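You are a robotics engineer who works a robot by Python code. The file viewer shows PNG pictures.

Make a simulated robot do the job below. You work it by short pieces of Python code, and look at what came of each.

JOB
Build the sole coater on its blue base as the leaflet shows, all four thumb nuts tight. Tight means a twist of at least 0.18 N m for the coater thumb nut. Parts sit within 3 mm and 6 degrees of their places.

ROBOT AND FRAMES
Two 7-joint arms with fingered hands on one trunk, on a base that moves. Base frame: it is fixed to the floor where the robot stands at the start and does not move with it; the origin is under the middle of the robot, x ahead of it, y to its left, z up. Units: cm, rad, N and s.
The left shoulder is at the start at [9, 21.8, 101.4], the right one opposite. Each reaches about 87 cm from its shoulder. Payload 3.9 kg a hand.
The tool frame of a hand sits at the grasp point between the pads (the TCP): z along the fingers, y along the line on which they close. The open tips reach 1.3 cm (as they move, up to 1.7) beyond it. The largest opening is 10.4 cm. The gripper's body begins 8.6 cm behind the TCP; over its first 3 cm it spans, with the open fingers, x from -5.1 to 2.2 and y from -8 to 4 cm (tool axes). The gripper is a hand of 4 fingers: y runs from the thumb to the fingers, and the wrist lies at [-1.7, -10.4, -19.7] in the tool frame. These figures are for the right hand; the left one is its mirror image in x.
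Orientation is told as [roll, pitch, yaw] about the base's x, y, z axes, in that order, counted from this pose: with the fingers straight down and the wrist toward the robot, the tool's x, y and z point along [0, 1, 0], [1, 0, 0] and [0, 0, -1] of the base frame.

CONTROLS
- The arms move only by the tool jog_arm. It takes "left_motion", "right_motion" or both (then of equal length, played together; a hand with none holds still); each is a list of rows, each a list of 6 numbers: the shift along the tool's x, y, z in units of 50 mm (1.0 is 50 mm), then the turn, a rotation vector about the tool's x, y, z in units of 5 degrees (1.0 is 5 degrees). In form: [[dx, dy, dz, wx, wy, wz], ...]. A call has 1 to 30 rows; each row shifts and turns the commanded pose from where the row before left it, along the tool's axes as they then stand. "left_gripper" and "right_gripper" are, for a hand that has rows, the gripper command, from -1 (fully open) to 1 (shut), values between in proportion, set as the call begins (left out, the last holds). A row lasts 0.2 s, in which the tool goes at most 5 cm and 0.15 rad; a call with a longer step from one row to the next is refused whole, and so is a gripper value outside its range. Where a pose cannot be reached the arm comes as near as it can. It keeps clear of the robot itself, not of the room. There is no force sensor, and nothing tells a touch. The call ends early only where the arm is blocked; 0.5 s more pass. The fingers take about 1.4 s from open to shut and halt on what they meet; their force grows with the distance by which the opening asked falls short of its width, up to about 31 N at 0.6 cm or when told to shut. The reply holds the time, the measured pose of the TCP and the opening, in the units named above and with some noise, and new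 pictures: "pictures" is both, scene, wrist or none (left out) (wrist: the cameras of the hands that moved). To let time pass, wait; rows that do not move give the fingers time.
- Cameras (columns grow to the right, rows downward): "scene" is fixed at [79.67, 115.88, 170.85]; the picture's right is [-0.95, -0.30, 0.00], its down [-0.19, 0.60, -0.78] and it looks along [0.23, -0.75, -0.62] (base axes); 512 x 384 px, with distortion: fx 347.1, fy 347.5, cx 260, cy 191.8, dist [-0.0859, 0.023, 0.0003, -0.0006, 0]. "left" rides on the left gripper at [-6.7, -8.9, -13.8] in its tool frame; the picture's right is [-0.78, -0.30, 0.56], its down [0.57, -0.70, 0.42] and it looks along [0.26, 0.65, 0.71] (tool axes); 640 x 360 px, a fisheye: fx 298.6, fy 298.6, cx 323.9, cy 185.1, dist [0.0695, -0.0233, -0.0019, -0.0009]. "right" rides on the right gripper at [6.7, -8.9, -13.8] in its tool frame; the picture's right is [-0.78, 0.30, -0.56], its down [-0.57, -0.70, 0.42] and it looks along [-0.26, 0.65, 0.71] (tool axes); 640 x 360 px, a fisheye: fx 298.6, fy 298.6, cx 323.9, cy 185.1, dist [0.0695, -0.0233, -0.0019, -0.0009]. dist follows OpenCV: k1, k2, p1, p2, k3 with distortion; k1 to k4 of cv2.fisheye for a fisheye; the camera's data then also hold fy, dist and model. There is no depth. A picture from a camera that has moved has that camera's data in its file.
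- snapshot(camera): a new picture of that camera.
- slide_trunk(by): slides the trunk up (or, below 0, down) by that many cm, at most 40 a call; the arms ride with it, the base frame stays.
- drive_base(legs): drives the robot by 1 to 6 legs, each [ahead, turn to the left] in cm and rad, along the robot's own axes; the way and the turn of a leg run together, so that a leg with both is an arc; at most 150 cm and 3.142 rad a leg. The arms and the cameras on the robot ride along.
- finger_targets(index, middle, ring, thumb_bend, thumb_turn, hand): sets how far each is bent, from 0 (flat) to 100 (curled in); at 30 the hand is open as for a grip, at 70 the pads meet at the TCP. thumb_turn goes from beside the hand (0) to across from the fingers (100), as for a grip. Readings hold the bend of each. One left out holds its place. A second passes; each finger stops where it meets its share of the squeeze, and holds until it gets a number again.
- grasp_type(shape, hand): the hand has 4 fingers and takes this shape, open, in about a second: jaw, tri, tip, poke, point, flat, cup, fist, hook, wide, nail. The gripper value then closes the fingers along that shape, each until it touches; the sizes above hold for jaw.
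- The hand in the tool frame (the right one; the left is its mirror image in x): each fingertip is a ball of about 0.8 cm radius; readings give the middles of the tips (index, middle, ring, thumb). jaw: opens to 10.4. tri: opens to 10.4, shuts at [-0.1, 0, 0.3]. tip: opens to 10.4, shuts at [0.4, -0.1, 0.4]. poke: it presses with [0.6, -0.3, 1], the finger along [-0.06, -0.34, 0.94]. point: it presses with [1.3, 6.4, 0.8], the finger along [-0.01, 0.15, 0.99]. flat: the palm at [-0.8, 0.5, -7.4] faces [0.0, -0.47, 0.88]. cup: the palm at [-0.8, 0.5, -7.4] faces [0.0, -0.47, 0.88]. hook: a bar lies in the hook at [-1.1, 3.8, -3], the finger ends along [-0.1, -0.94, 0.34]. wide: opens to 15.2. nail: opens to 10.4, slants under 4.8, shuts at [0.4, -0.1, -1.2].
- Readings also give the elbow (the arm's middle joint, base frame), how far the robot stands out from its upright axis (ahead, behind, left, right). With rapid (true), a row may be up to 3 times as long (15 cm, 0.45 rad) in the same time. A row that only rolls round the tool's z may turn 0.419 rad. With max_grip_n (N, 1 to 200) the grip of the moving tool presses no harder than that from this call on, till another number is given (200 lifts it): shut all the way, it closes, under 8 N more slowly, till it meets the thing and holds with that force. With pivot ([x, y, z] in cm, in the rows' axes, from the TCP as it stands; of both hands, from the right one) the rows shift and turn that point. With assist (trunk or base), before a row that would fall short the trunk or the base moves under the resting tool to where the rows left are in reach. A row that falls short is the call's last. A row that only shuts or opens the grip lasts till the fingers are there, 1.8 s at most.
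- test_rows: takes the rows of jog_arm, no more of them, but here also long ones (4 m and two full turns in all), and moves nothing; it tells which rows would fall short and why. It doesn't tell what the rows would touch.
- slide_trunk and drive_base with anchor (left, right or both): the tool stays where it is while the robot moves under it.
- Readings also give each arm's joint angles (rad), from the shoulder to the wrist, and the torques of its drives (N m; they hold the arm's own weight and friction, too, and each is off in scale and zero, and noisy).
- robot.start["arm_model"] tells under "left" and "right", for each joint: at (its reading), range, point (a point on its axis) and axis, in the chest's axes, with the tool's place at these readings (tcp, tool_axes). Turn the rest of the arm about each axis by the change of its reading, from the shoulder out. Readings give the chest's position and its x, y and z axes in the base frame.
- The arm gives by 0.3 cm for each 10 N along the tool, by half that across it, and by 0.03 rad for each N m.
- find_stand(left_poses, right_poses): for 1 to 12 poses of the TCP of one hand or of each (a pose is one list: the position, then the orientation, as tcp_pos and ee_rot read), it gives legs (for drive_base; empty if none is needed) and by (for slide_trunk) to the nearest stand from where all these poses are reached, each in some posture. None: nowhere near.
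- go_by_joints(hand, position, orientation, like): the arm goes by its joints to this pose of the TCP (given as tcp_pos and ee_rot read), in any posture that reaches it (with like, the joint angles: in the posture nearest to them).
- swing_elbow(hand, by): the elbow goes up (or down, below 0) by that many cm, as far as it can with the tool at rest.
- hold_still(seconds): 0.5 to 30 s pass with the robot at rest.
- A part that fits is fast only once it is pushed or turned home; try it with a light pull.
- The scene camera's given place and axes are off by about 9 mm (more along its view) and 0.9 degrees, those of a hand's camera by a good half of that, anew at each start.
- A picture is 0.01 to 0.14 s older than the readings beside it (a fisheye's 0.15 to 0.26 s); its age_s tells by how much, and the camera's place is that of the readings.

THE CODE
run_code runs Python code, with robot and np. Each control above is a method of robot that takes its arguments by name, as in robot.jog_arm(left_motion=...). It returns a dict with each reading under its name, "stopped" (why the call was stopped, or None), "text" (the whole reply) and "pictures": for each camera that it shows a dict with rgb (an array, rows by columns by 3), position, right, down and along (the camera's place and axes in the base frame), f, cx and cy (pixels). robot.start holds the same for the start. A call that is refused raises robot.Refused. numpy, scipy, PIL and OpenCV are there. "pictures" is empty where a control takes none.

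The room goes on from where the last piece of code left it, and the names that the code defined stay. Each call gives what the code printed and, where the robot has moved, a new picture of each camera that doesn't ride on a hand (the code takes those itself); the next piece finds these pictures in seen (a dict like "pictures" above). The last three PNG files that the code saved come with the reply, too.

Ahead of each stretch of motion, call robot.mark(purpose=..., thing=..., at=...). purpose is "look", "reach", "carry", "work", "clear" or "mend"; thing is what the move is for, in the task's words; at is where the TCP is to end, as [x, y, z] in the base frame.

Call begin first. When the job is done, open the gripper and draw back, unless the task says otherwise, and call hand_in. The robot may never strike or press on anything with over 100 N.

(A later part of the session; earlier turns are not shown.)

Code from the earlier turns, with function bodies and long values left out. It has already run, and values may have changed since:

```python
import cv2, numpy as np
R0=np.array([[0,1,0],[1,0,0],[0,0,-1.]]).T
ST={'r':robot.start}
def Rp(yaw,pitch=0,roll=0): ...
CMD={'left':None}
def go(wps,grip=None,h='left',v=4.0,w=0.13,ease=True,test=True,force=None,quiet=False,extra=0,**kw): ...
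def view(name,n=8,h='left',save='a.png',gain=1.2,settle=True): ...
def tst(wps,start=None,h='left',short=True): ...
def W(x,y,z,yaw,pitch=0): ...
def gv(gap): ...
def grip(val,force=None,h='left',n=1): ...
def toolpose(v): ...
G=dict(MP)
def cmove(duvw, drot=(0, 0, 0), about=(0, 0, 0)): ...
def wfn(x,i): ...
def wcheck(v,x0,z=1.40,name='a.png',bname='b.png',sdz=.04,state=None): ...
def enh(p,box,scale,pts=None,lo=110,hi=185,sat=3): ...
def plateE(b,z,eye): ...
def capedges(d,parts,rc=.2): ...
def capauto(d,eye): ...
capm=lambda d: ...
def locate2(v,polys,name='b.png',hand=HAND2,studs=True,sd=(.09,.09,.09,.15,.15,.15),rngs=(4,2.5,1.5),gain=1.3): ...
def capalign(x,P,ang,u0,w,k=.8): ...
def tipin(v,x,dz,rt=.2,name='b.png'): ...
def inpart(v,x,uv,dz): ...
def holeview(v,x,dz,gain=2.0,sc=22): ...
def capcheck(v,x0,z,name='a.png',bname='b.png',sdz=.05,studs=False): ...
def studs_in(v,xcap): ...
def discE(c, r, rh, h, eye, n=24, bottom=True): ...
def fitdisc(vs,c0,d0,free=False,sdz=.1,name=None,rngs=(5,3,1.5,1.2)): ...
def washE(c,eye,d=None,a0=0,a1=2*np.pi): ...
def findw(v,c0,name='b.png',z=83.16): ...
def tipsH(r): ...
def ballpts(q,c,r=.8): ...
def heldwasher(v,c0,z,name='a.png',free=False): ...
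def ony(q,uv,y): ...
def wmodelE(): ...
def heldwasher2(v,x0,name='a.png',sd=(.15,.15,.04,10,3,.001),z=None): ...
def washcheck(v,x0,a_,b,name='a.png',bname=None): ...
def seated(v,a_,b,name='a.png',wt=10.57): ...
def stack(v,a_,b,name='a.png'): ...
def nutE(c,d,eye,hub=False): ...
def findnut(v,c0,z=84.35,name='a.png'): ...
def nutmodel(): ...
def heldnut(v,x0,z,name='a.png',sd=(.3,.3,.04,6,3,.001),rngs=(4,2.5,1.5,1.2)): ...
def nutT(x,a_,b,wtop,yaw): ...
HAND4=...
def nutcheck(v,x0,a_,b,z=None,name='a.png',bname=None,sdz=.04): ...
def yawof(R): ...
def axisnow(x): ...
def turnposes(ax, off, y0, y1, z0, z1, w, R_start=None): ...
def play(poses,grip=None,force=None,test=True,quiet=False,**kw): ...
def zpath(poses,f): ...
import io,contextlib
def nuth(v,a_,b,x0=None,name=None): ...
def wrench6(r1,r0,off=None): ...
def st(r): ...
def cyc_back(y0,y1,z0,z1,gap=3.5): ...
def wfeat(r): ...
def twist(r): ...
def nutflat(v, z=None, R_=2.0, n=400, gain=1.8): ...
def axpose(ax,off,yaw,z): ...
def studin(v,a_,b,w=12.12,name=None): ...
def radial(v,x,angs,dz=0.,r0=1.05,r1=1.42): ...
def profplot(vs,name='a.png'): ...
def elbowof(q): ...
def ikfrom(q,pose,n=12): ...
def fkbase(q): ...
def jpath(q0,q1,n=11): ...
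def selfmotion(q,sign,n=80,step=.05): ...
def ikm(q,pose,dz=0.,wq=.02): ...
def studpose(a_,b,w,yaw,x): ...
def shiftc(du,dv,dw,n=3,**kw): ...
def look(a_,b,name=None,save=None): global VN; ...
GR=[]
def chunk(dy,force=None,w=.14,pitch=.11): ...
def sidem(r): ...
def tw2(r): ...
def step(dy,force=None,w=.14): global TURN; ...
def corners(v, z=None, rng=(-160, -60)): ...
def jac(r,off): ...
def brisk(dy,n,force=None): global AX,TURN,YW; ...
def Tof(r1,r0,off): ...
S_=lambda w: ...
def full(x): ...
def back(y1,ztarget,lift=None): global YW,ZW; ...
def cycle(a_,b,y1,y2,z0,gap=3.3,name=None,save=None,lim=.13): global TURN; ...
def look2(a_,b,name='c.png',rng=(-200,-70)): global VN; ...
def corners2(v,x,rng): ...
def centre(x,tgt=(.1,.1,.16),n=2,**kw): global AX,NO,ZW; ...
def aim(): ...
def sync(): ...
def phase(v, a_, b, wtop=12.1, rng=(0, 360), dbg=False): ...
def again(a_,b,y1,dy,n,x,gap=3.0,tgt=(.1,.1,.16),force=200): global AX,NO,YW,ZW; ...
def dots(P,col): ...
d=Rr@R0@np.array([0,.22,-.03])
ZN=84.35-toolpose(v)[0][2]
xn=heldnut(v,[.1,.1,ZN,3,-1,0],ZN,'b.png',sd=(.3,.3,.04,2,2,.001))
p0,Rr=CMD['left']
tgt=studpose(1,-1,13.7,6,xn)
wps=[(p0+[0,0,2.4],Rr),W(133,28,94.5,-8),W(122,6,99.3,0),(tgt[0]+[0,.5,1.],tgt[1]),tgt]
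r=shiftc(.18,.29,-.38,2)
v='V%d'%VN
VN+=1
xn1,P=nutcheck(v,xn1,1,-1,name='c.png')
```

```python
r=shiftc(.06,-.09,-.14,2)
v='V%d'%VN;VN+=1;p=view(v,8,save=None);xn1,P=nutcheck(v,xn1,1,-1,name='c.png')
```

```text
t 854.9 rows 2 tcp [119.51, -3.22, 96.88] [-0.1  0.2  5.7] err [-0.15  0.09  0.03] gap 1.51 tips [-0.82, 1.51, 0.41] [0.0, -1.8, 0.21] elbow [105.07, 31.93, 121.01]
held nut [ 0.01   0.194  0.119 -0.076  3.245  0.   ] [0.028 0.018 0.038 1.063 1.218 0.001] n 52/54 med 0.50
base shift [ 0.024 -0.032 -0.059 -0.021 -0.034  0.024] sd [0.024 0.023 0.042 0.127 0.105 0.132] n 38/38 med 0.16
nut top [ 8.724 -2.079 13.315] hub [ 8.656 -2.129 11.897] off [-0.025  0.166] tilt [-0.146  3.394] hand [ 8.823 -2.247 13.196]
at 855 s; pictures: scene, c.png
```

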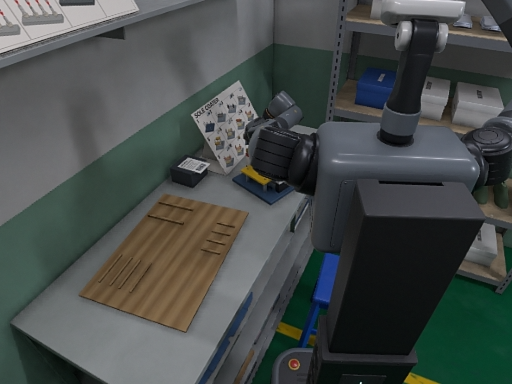

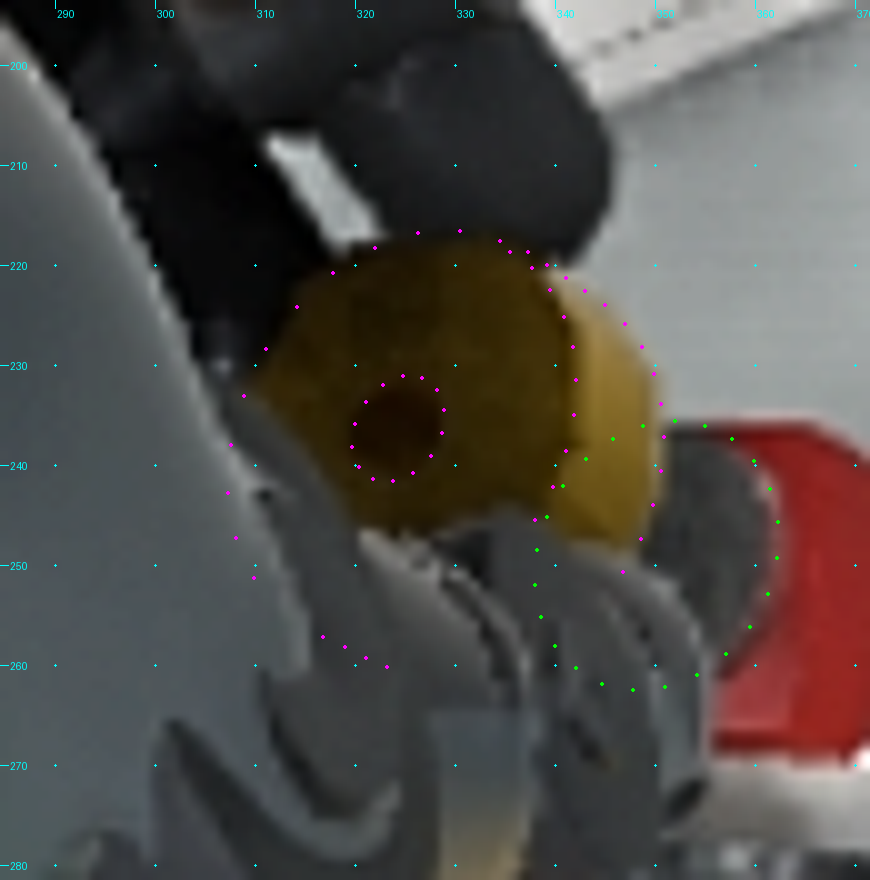

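```python
rF=ST['r']
r=play([cmove((0,-.13,-.02)),cmove((0,-.13,-.15)),cmove((0,-.13,-.32)),cmove((0,-.13,-.5))]);print(wrench6(r,rF)[0])
v='V%d'%VN;VN+=1;p=view(v,8,save=None);xn2,P=nutcheck(v,xn1,1,-1,name='c.png');print(wrench6(ST['r'],rF)[0],st(ST['r']))
```

```text
t 856.6 rows 4 tcp [119.39, -3.43, 96.33] [-0.1  0.2  5.7] err [-0.21 -0.   -0.02] gap 1.6 tips [-0.86, 1.34, 0.32] [0.07, -1.51, 0.15] elbow [104.32, 31.78, 121.05]
[ 0.53 -0.28 -0.86  0.  ]
held nut [ 0.026  0.299  0.137 -3.226  1.603  0.   ] [0.027 0.017 0.037 0.997 1.288 0.001] n 53/54 med 0.36
base shift [-0.035 -0.053 -0.052  0.014 -0.074  0.008] sd [0.022 0.021 0.038 0.119 0.101 0.128] n 41/41 med 0.17
nut top [ 8.682 -2.173 12.753] hub [ 8.689 -2.267 11.337] off [0.008 0.028] tilt [-3.312  1.857] hand [ 8.824 -2.438 12.617]
[ 0.37  0.17 -0.54  0.  ] tips [-0.86, 1.34, 0.32] [0.07, -1.51, 0.15] gap 1.60 wrist [-1.12, -0.26, -0.01]
at 857 s; pictures: scene, c.png
```

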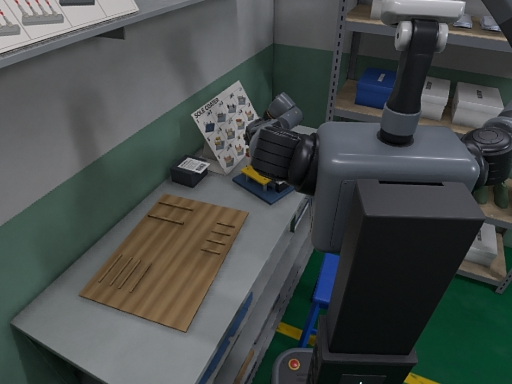

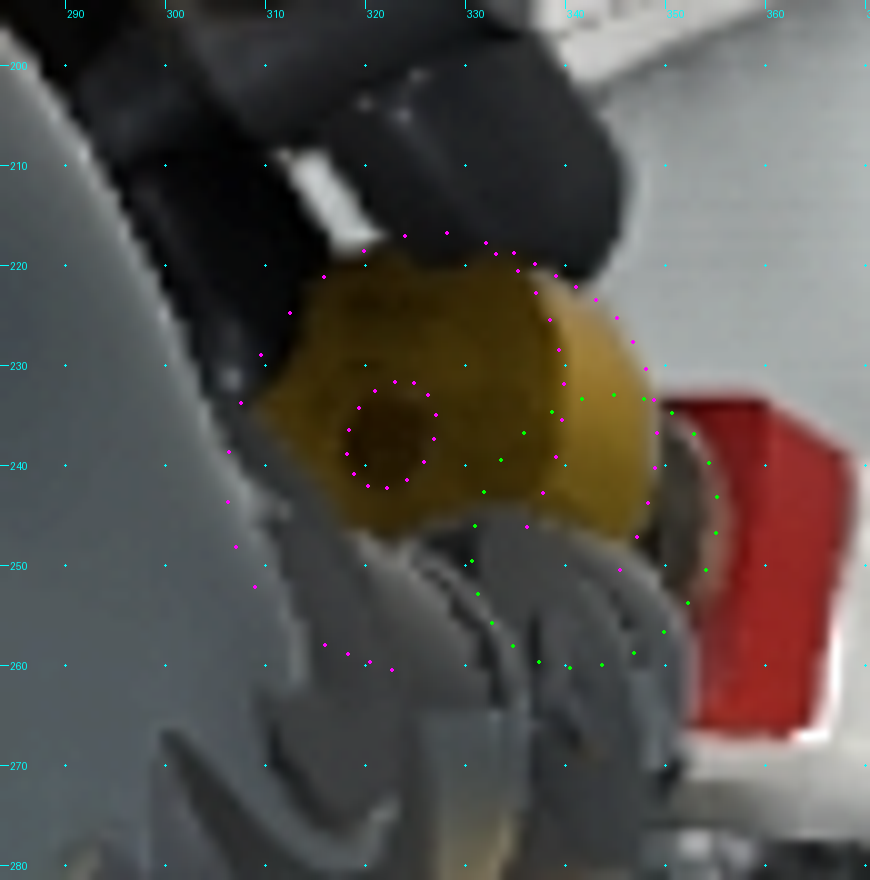

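```python
r=play([cmove((-.02,.03,-.15)),cmove((-.04,.05,-.32))],grip=gv(2.9))
v='V%d'%VN;VN+=1;p=view(v,8);z_,inh,Hc=nuth(v,1,-1,[.05,.15,.1,3.5,-1.5,0],name='c.png');sync()
for y1,y2 in((8,-122),(10,-126)):
    ax=axisnow([inh[0],inh[1],0]);zz=CMD['left'][0][2];print(y1,y2,tst(turnposes(ax,[.08,.1],6,y2,zz,zz,.3)+turnposes(ax,[.08,.1],y2,y1,zz,zz,.3)))
```

```text
t 858.0 rows 2 tcp [119.43, -3.15, 96.02] [-0.1  0.2  5.7] err [-0.15  0.21 -0.01] gap 2.31 tips [-0.86, 1.76, 0.37] [0.18, -2.07, 0.3] elbow [104.57, 31.8, 121.05]
V208 top w 12.473 miss [ 0.054 -0.022] free fit [ 8.767 -2.239 12.365] in hand [-0.03  0.02  0.15] hand [ 8.77 -2.32 12.32]
aim [119.49  -3.3   96.1 ] was [119.58  -3.36  96.03] reading [119.45, -3.15, 96.01]
8 -122 ok
10 -126 ok
at 859 s; pictures: scene, a.png, c.png
```

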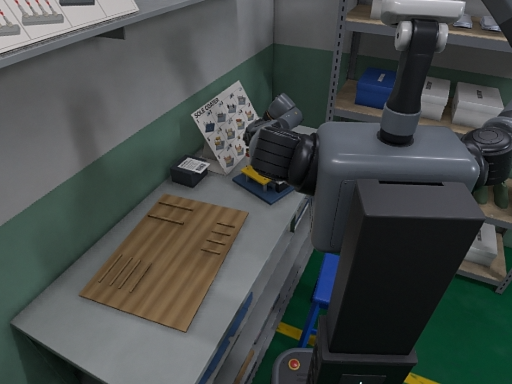

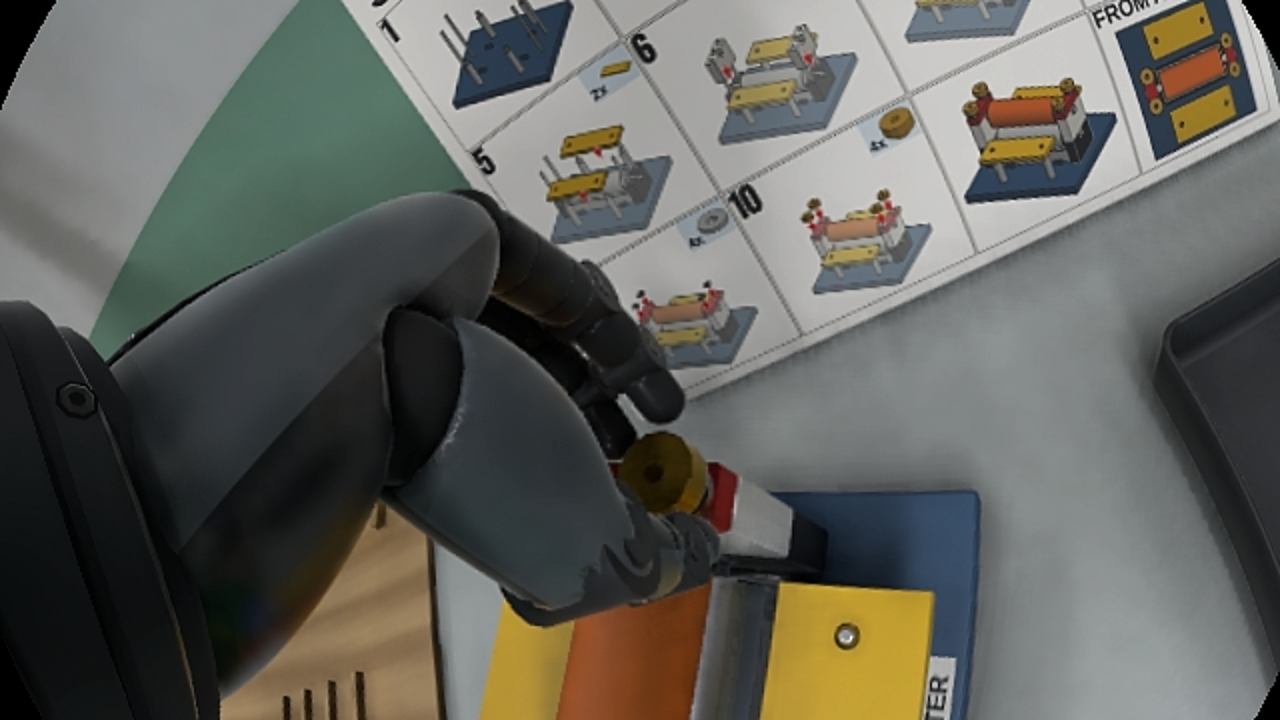

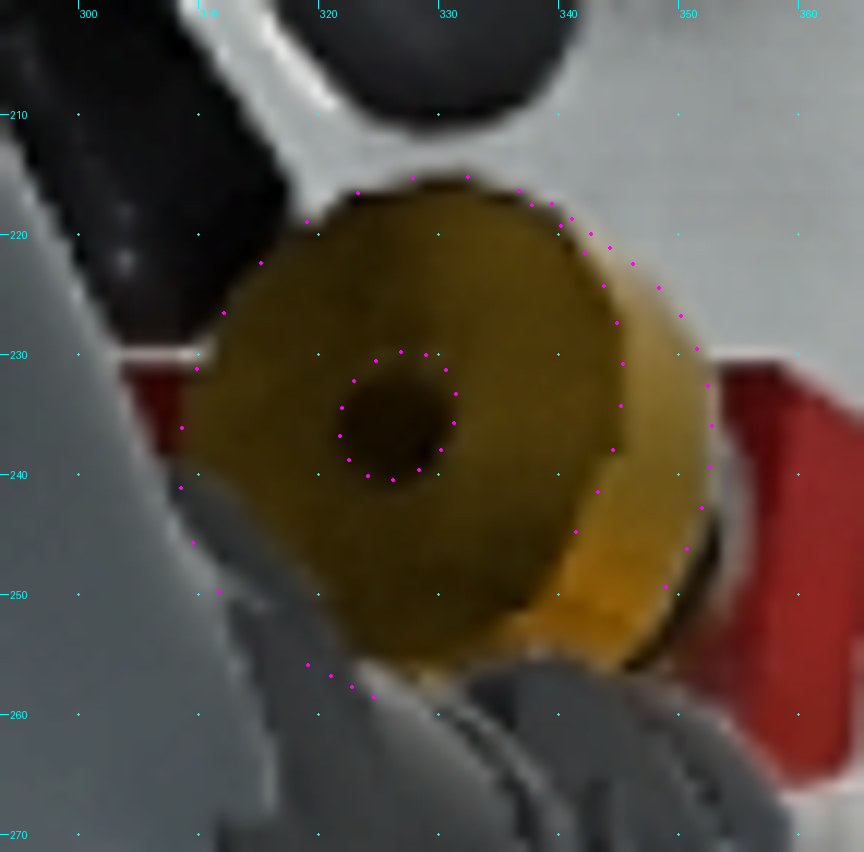

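```python
robot.mark(purpose='work',thing='fourth thumb nut',at=[119.4,-3.3,95.7])
def qsync():
    with contextlib.redirect_stdout(io.StringIO()): sync()
NO=np.array([.08,.10,.12]);AX=np.array([119.43,-3.2,0]);YW=6;TURN=0;ZW=CMD['left'][0][2]
def turn4(y2,dz):
    global YW,ZW,TURN
    with contextlib.redirect_stdout(io.StringIO()): r=grip(1,12)
    p0=CMD['left'][0];ps=turnposes(AX,NO,YW,y2,ZW,ZW-dz,.14);d=p0-axpose(AX,NO,YW,ZW)[0];ps=[(p_+d*max(0,1-(k+1)/4),R_) for k,(p_,R_) in enumerate(ps)]
    r=play(ps,quiet=True);TURN+=YW-y2;YW=y2;ZW-=dz;GR.append((TURN,r))
    print('TURN',TURN,'tcp',r['left_tcp_pos'],'tips',r['left_fingertips'][0],r['left_fingertips'][1],r['left_fingertips'][3],'side',sidem(r).round(2),'twist %.2f'%tw2(r),'q',r['left_joint angles']);return r
def off4(name=None,save=None):
    global VN
    qsync();p0,Rr=CMD['left'];r=play([(p0,Rr),(p0+[0,0,.7],Rr),(p0+[0,0,1.45],Rr)],grip=gv(2.45),quiet=True)
    v='V%d'%VN;VN+=1;view(v,8,save=save)
    with contextlib.redirect_stdout(io.StringIO()): Hc=locate2(v,[],name=None,hand=HAND4,studs=False)
    s=Hc[1].T@(np.array([G['sa'],-G['sb'],12.42-TURN/3600])-Hc[0]);print('lifted: tcp',ST['r']['left_tcp_pos'],'aim',aim().round(2),'stud in hand',s.round(2))
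    nuth(v,1,-1,[*s,3.5,-1.5,0],name=name);phase(v,1,1,rng=(-60,200));return v
r=turn4(-122,.12)
v=off4('c.png','a.png')
```

```text
TURN 128 tcp [119.27, -3.2, 96.09] tips [-0.79, 1.45, 0.38] [1.06, 1.51, 0.38] [0.03, -1.93, 0.32] side [ 0.33 -0.12] twist 0.10 q [0.972, 0.733, -0.75, 0.799, 1.593, -1.0, -0.829]
lifted: tcp [119.4, -3.05, 97.48] aim [119.41  -3.08  97.4 ] stud in hand [ 0.15  0.05 -1.25]
V209 top w 12.326 miss [0.019 0.011] free fit [ 8.687 -2.261 12.363] in hand [ 0.14  0.07 -1.31] hand [ 8.64 -2.14 13.64]
V209 (1, 1) amp 0.014 phase 2.2 mad 0.007
at 866 s; pictures: scene, a.png, c.png
```

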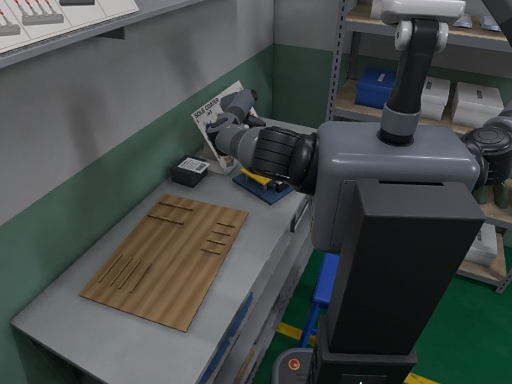

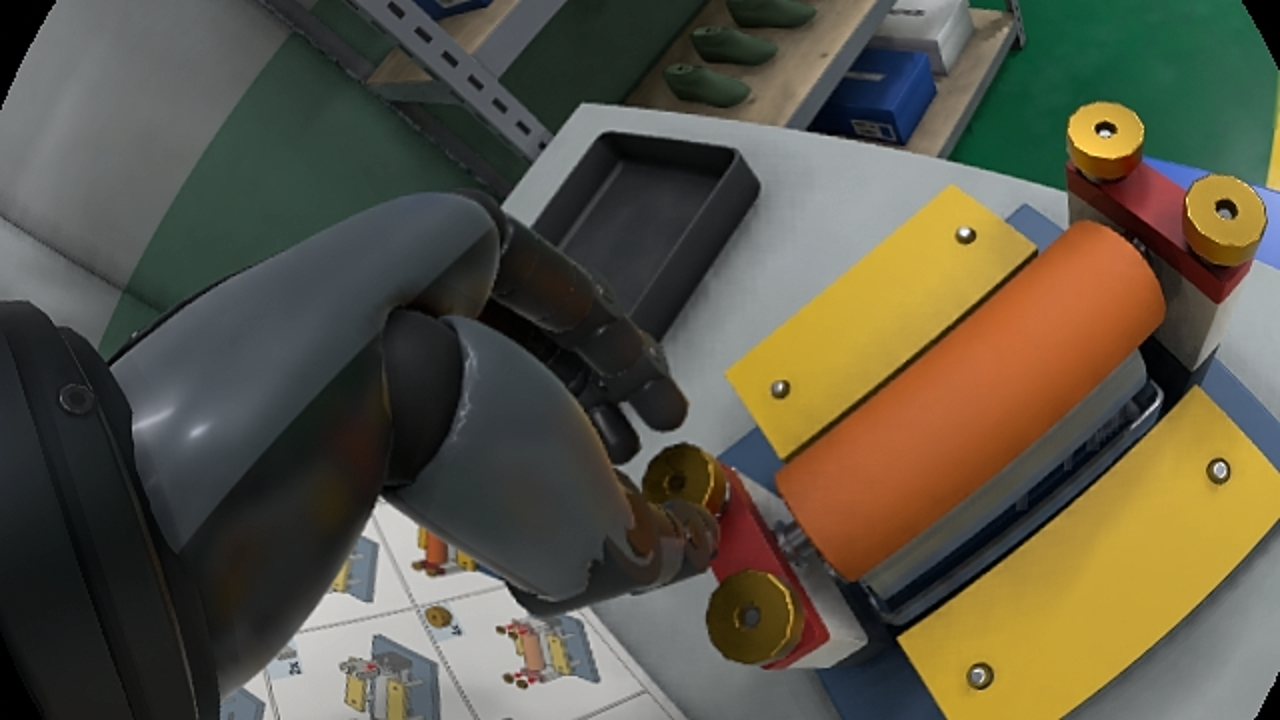

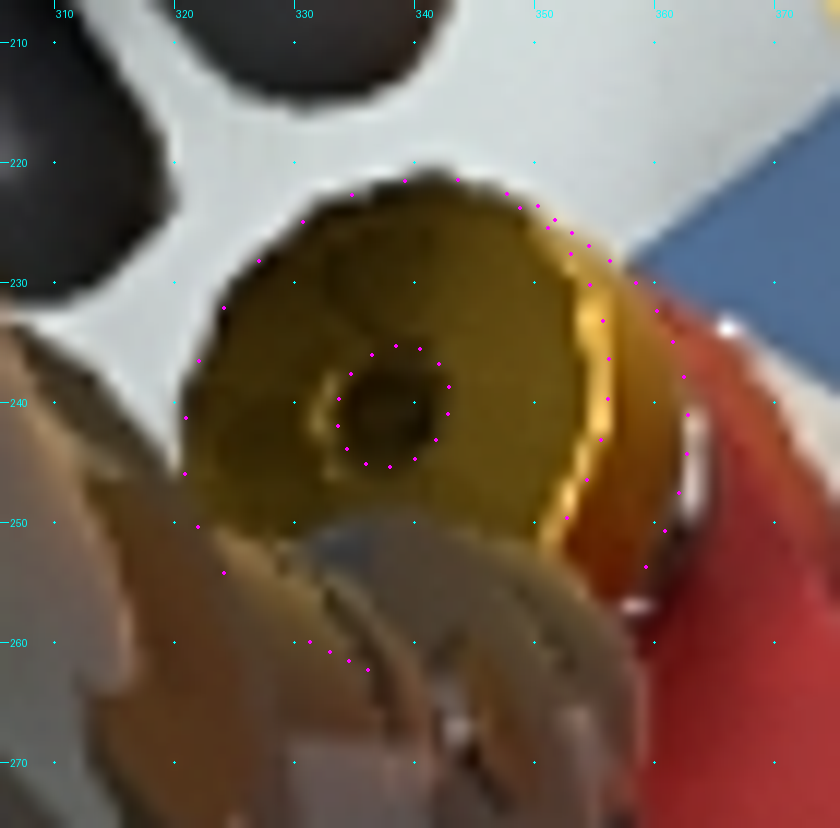

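```python
def back4(y1,z,gap=3.3):
    global YW,ZW
    qsync();p0=CMD['left'][0];ps=turnposes(AX,NO,YW,y1,z,z,.147);d=p0-axpose(AX,NO,YW,z)[0];n=len(ps);out=[]
    for k,(p_,R_) in enumerate(ps):
        y=yawof(R_);out.append((p_+np.r_[d[:2]*max(0,1-(k+1)/4),d[2]*np.interp(y,[-62,min(y1-4,-5)],[1,0])],R_))
    r=play(out,grip=gv(gap),quiet=True);YW=y1;ZW=z;print('back: tcp',r['left_tcp_pos'],'q',r['left_joint angles']);return r
for k in range(3):
    back4(8,96.05-TURN/3600);r=turn4(-122,.04)
    if tw2(r)>.2: break
    v=off4('c.png','a.png')
```

```text
back: tcp [119.14, -3.41, 96.03] q [1.131, 0.311, -0.937, 0.459, 0.49, -1.485, 1.868]
TURN 258 tcp [119.23, -3.0, 95.98] tips [-0.8, 1.57, 0.29] [1.12, 1.57, 0.45] [0.01, -1.81, 0.29] side [-0.76  0.65] twist 0.01 q [0.981, 0.75, -0.791, 0.808, 1.632, -0.99, -0.834]
lifted: tcp [119.25, -3.14, 97.44] aim [119.37  -3.14  97.39] stud in hand [ 0.01  0.1  -1.33]
V210 top w 12.316 miss [0.042 0.024] free fit [ 8.711 -2.251 12.348] in hand [-0.02  0.15 -1.36] hand [ 8.58 -2.27 13.67]
V210 (1, 1) amp 0.018 phase 1.9 mad 0.008
back: tcp [119.25, -3.27, 96.2] q [1.133, 0.344, -1.0, 0.506, 0.557, -1.499, 1.888]
TURN 388 tcp [119.57, -3.02, 95.97] tips [-0.85, 1.71, 0.39] [1.09, 1.62, 0.36] [0.01, -1.57, 0.34] side [-0.6   0.17] twist 0.00 q [1.0, 0.754, -0.829, 0.787, 1.67, -0.984, -0.846]
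lifted: tcp [119.3, -3.09, 97.45] aim [119.33  -3.06  97.5 ] stud in hand [ 0.1   0.14 -1.44]
V211 top w 12.250 miss [0.032 0.018] free fit [ 8.726 -2.301 12.211] in hand [ 0.07  0.17 -1.5 ] hand [ 8.56 -2.18 13.75]
V211 (1, 1) amp 0.013 phase 3.6 mad 0.009
back: tcp [119.34, -3.34, 95.87] q [1.147, 0.34, -1.061, 0.483, 0.611, -1.48, 1.901]
TURN 518 tcp [119.34, -3.17, 95.92] tips [-0.75, 1.59, 0.39] [1.1, 1.48, 0.42] [0.02, -1.74, 0.31] side [ 0.16 -0.05] twist -0.04 q [1.014, 0.763, -0.88, 0.789, 1.709, -0.963, -0.84]
lifted: tcp [119.41, -3.06, 97.55] aim [119.39  -3.08  97.39] stud in hand [ 0.15  0.09 -1.4 ]
V212 top w 12.243 miss [0.032 0.018] free fit [ 8.748 -2.34  12.142] in hand [ 0.13  0.12 -1.43] hand [ 8.6  -2.13 13.67]
V212 (1, 1) amp 0.018 phase 3.5 mad 0.010
at 901 s; pictures: scene, a.png, c.png
```

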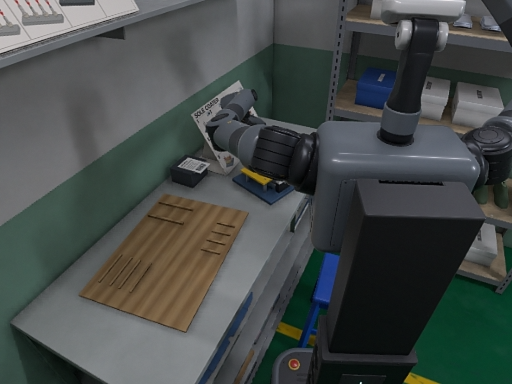

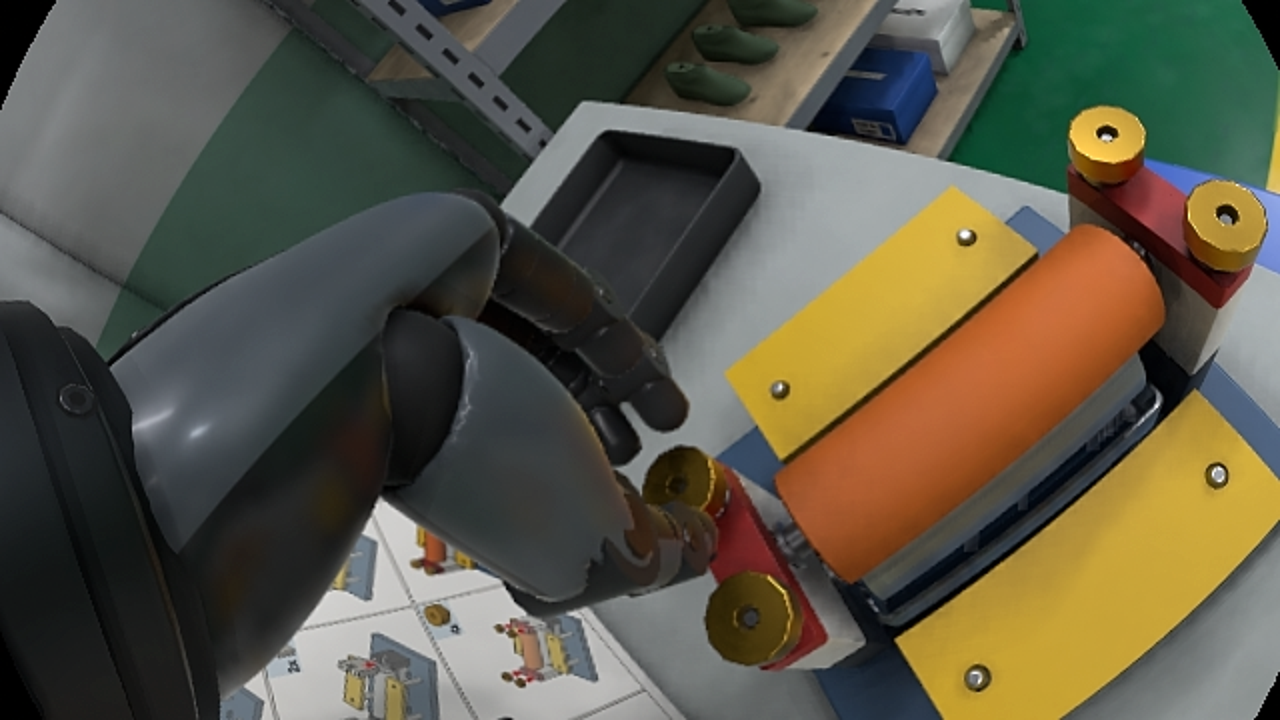

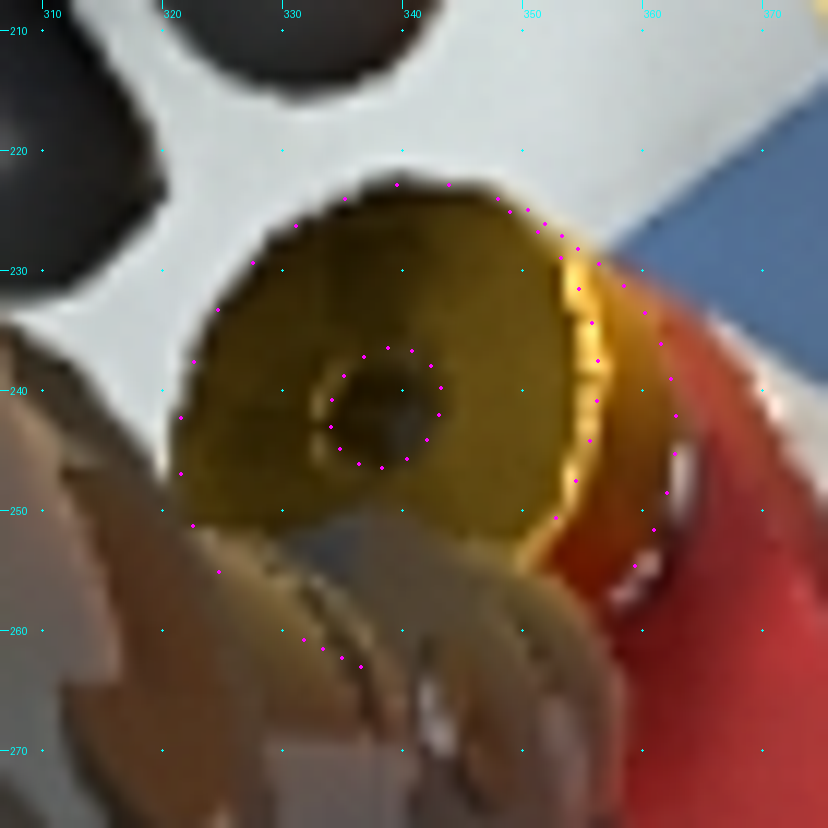

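```python
robot.mark(purpose="work",thing="fourth thumb nut",at=[119.4,-3.1,95.85])
for i in range(2):
    back4(8,96.05-TURN/3600); r=turn4(-122,.04); v=off4('c.png','a.png')
    if r['left_fingertips'][3][0]<-.25: break
```

```text
back: tcp [119.25, -3.3, 95.93] q [1.14, 0.368, -1.079, 0.532, 0.627, -1.492, 1.916]
TURN 648 tcp [119.47, -2.95, 95.86] tips [-0.79, 1.55, 0.37] [1.11, 1.64, 0.34] [-0.01, -1.7, 0.26] side [-0.35  0.08] twist -0.05 q [1.031, 0.766, -0.918, 0.771, 1.756, -0.956, -0.86]
lifted: tcp [119.32, -2.98, 97.48] aim [119.31  -3.06  97.4 ] stud in hand [ 0.2   0.17 -1.48]
V213 top w 12.217 miss [0.027 0.015] free fit [ 8.748 -2.353 12.101] in hand [ 0.18  0.2  -1.5 ] hand [ 8.53 -2.08 13.72]
V213 (1, 1) amp 0.011 phase 2.3 mad 0.009
back: tcp [119.32, -3.28, 95.94] q [1.143, 0.391, -1.136, 0.564, 0.682, -1.487, 1.932]
TURN 778 tcp [119.44, -3.06, 95.67] tips [-0.78, 1.63, 0.32] [1.15, 1.6, 0.43] [0.02, -1.72, 0.23] side [-0.34  0.1 ] twist -0.05 q [1.049, 0.777, -0.97, 0.771, 1.801, -0.935, -0.862]
lifted: tcp [119.45, -3.0, 97.26] aim [119.42  -3.06  97.34] stud in hand [ 0.21  0.12 -1.39]
V214 top w 12.193 miss [0.03  0.017] free fit [ 8.811 -2.457 11.911] in hand [ 0.19  0.15 -1.4 ] hand [ 8.58 -2.08 13.6 ]
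V214 (1, 1) amp 0.018 phase 3.9 mad 0.010
at 924 s; pictures: scene, a.png, c.png
```

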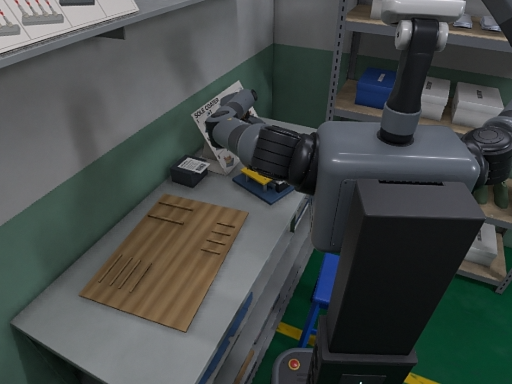

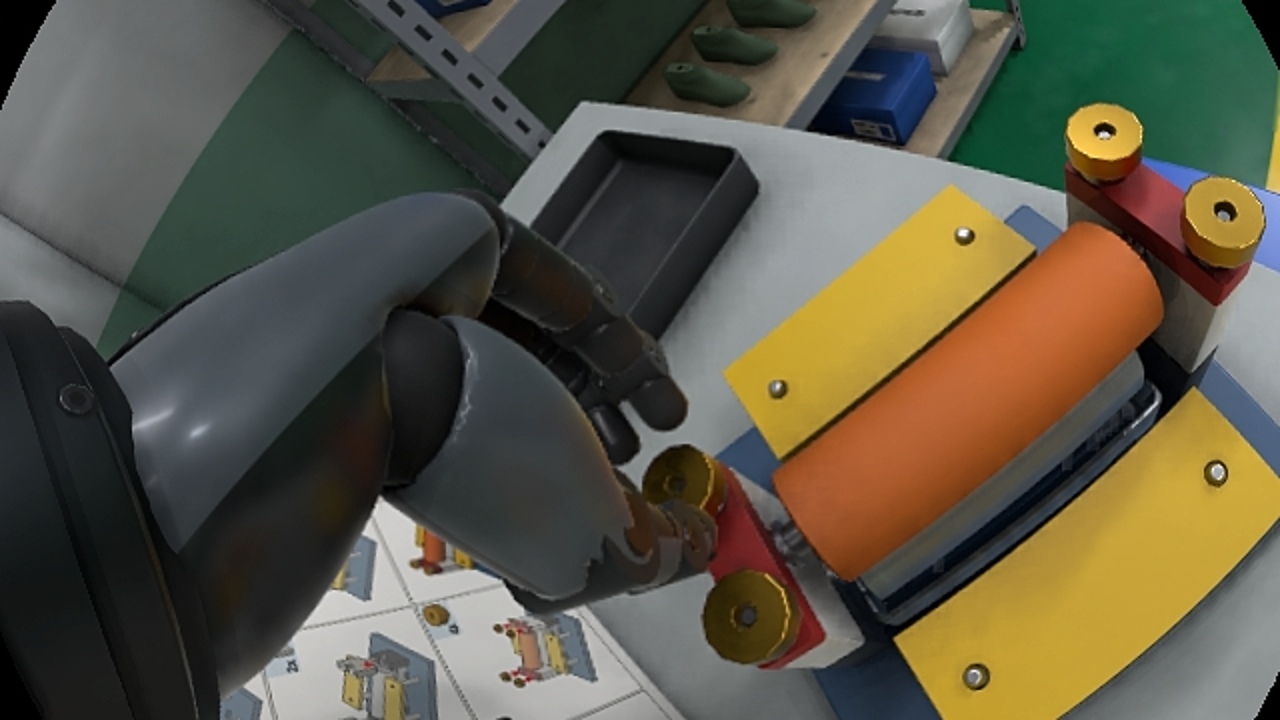

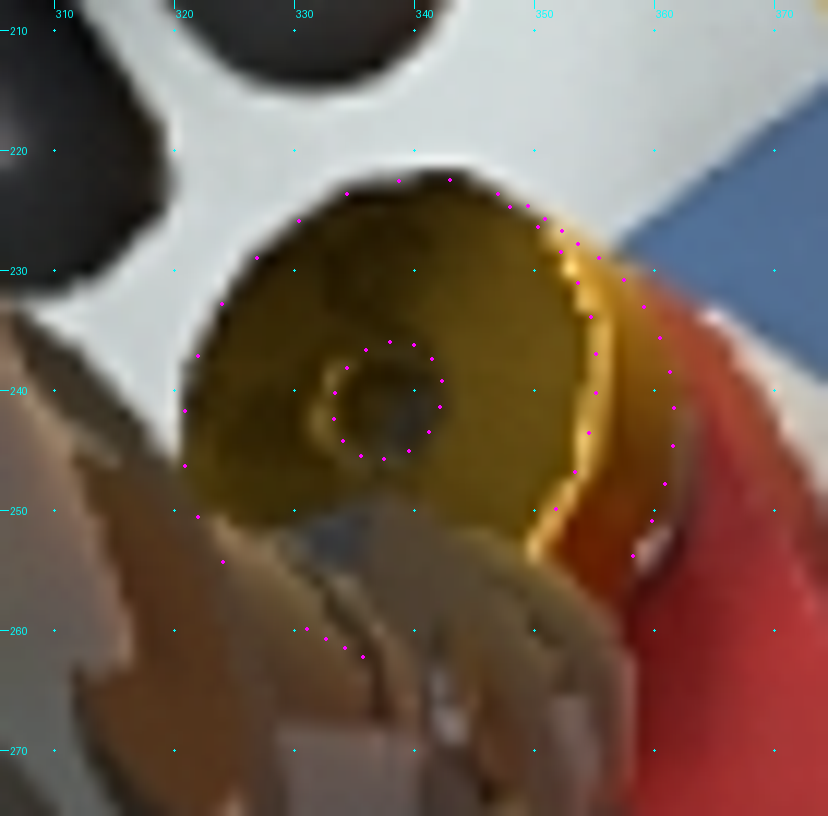

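```python
for i in range(2):
    back4(8,96.05-TURN/3600); r=turn4(-122,.04); v=off4('c.png','a.png')
    if r['left_fingertips'][3][0]<-.25: break
```

```text
back: tcp [119.22, -3.25, 95.95] q [1.166, 0.389, -1.21, 0.546, 0.749, -1.477, 1.946]
TURN 908 tcp [119.41, -3.0, 95.75] tips [-0.81, 1.57, 0.37] [1.1, 1.77, 0.47] [-0.05, -1.62, 0.27] side [-0.54  0.83] twist 0.03 q [1.061, 0.789, -1.014, 0.778, 1.834, -0.922, -0.869]
lifted: tcp [119.38, -3.03, 97.2] aim [119.38  -3.07  97.22] stud in hand [ 0.21  0.12 -1.38]
V215 top w 12.149 miss [0.022 0.012] free fit [ 8.771 -2.406 11.955] in hand [ 0.2   0.14 -1.4 ] hand [ 8.58 -2.07 13.55]
V215 (1, 1) amp 0.013 phase 5.4 mad 0.010
back: tcp [119.29, -3.3, 95.83] q [1.18, 0.424, -1.271, 0.599, 0.812, -1.478, 1.967]
TURN 1038 tcp [119.36, -3.1, 95.9] tips [-0.76, 1.49, 0.35] [1.1, 1.54, 0.33] [-0.06, -1.87, 0.25] side [0.02 0.2 ] twist -0.05 q [1.079, 0.787, -1.049, 0.761, 1.873, -0.915, -0.874]
lifted: tcp [119.41, -3.04, 97.34] aim [119.31  -3.12  97.31] stud in hand [ 0.08  0.01 -1.45]
V216 top w 12.076 miss [0.022 0.012] free fit [ 8.674 -2.231 12.159] in hand [ 0.07  0.03 -1.51] hand [ 8.68 -2.21 13.58]
V216 (1, 1) amp 0.017 phase 1.0 mad 0.008
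at 946 s; pictures: scene, a.png, c.png
```

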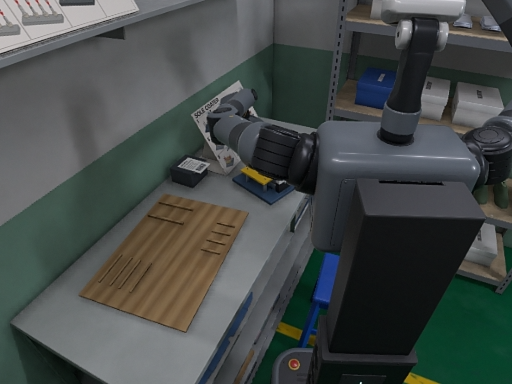

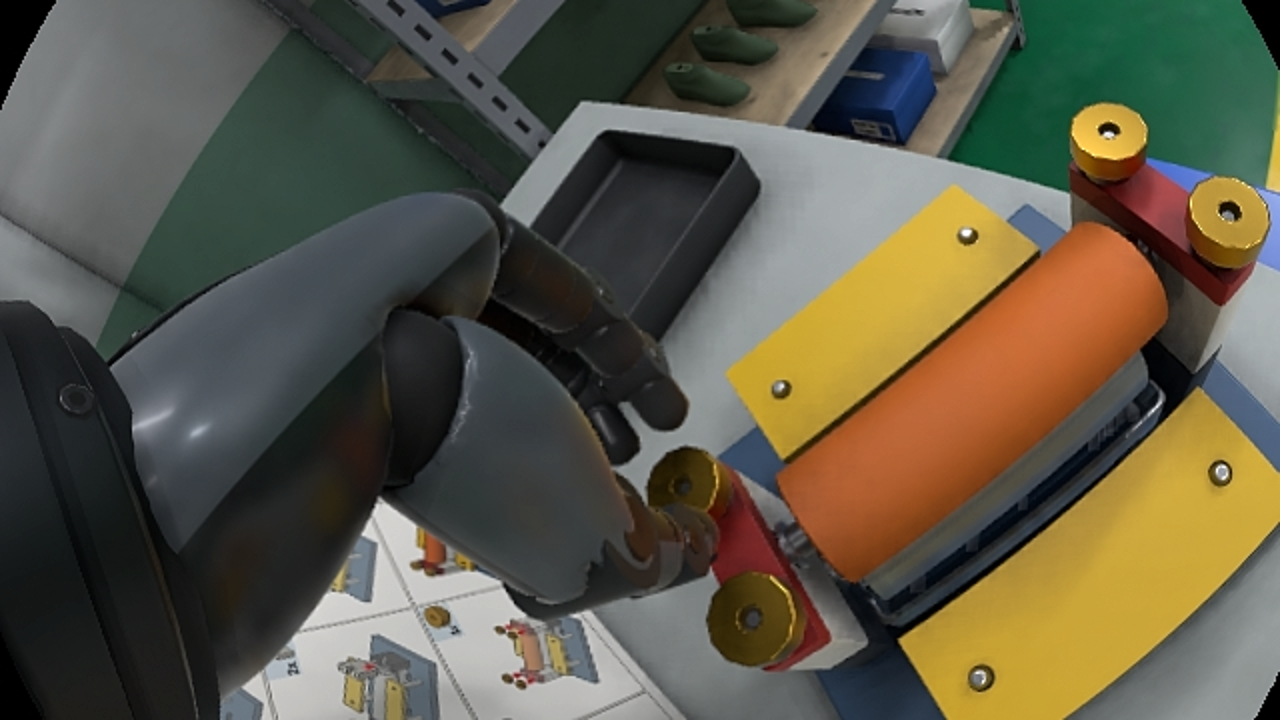

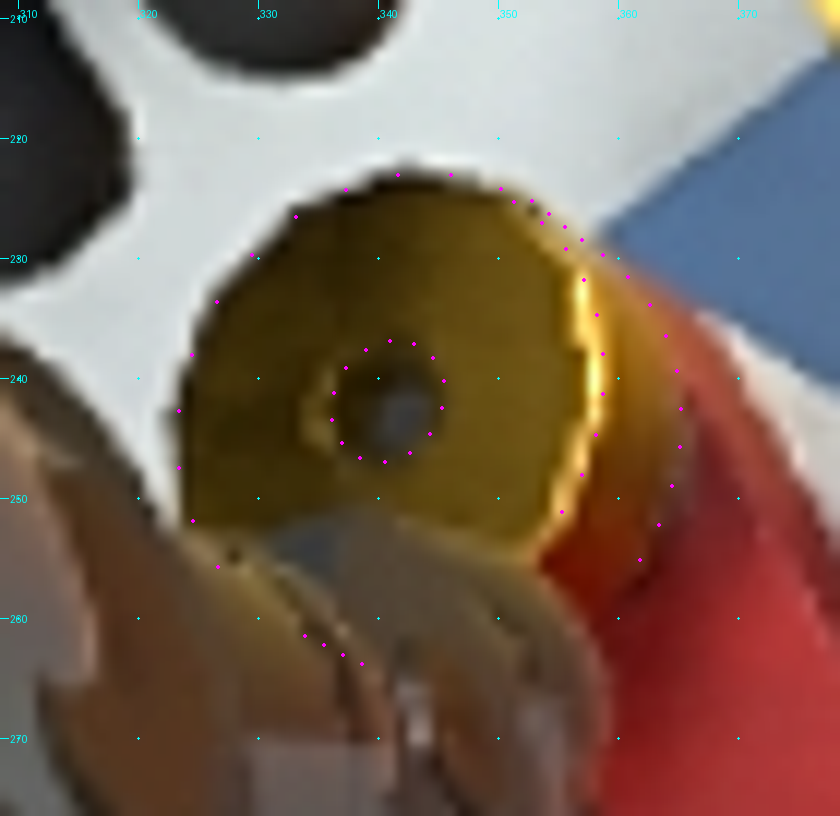

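```python
back4(8,96.05-TURN/3600-.03,gap=3.2)
x=look2(1,-1)
with contextlib.redirect_stdout(io.StringIO()): r=grip(1,200)
print('grip',r['left_tcp_pos'],r['left_fingertips'][0],r['left_fingertips'][1],r['left_fingertips'][3])
rg=brisk(72,4)
with contextlib.redirect_stdout(io.StringIO()): r=grip(gv(3.0))
x=look2(1,-1);Tof(rg,ST['r'],[.05,.1]);print(TURN,YW)
```

```text
back: tcp [119.13, -3.14, 95.75] q [1.201, 0.454, -1.365, 0.637, 0.897, -1.461, 2.0]
V217 stud in hand [0.11 0.02 0.08] nut fit [0.19 0.06 0.09] tcp [119.15, -3.14, 95.72] q [1.199, 0.454, -1.365, 0.639, 0.895, -1.461, 2.0]
  corners amp 0.015 in room 2.6 n 7
grip [119.36, -3.23, 95.65] [-0.8, 1.57, 0.41] [1.1, 1.53, 0.33] [0.07, -1.85, 0.14]
t 953.3 yaw [ -0.1  -0.2 -64.7] tcp [119.54, -3.15, 95.76] tips [-0.8, 1.57, 0.41] [1.04, 1.27, 0.28] [-0.13, -1.75, 0.16] side [-0.72 -0.82] twist 0.078
V218 stud in hand [-0.08  0.06  0.05] nut fit [-0.07  0.1   0.05] tcp [119.43, -3.27, 95.83] q [1.04, 0.965, -1.354, 1.292, 0.846, -0.768, 1.103]
  corners amp 0.010 in room 19.6 n 52
F [ 4.  -3.5 -0.6] T raw 0.16 corrected 0.10 dt [-0.19  1.08  0.04]
1110 -64
at 955 s; pictures: scene, a.png, c.png
```

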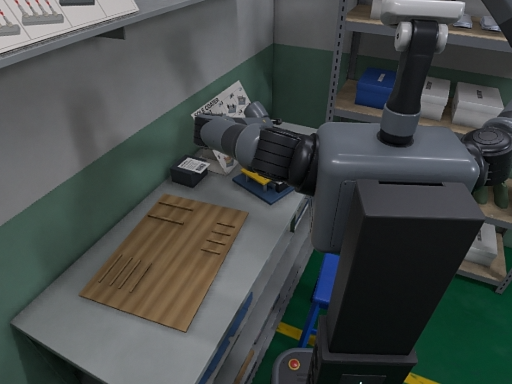

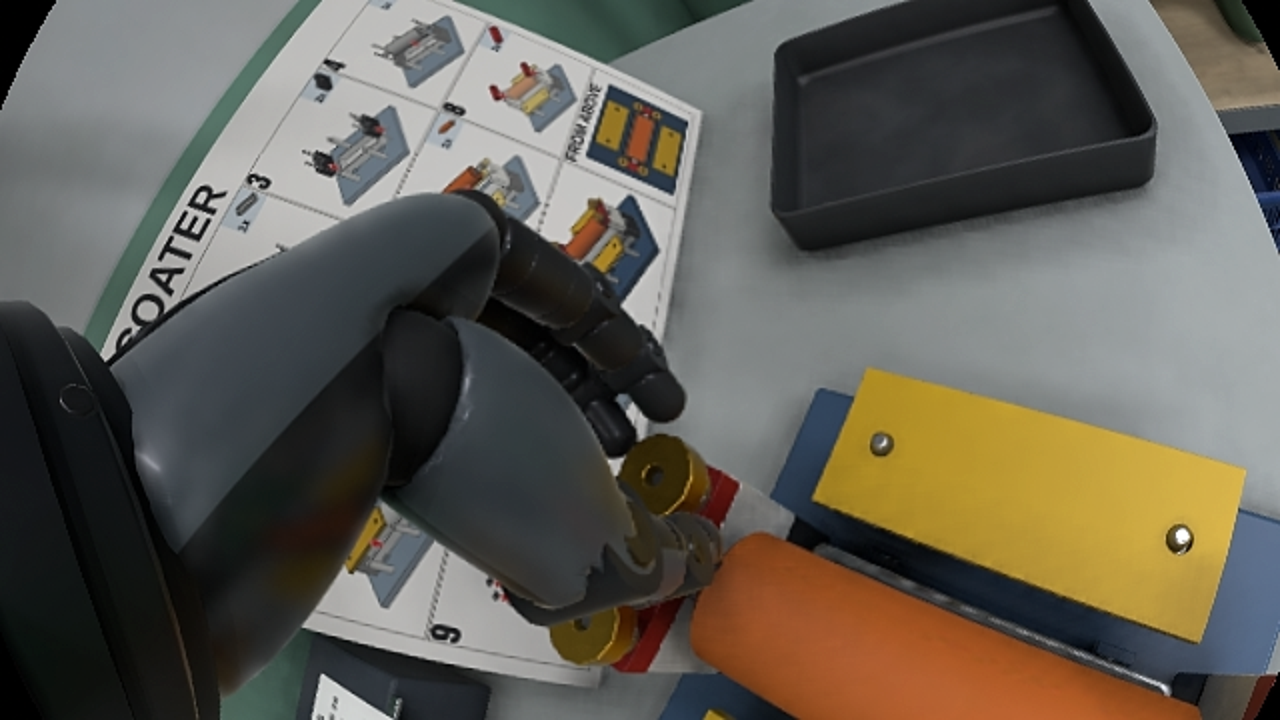

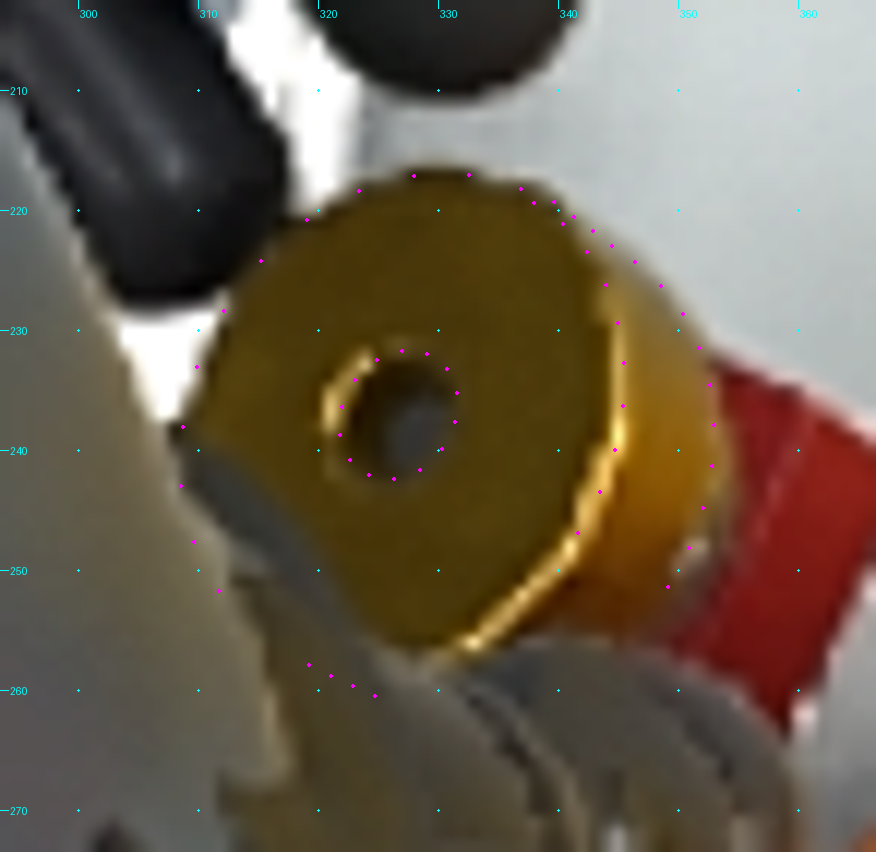

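```python
x=again(1,-1,8,72,4,x,tgt=(.1,.1,.2));print(TURN,YW,AX)
```

```text
grip [119.26, -3.18, 95.53] [-0.8, 1.45, 0.39] [1.01, 1.58, 0.3] [0.01, -1.59, 0.26]
t 960.8 yaw [ -0.1   0.1 -63.9] tcp [119.23, -3.32, 95.64] tips [-0.77, 1.43, 0.36] [1.07, 1.39, 0.29] [-0.64, -1.47, 0.12] side [-0.13 -0.02] twist 0.204
V219 stud in hand [0.07 0.01 0.24] nut fit [0.12 0.07 0.24] tcp [119.36, -3.13, 95.64] q [0.977, 0.942, -1.253, 1.283, 0.808, -0.805, 1.058]
  corners amp 0.015 in room 13.7 n 48
F [1.1 0.5 0. ] T raw 0.23 corrected 0.24 dt [-0.19  0.15 -0.18]
1182 -64 [119.423  -3.199  95.732]
at 963 s; pictures: scene, a.png, c.png
```

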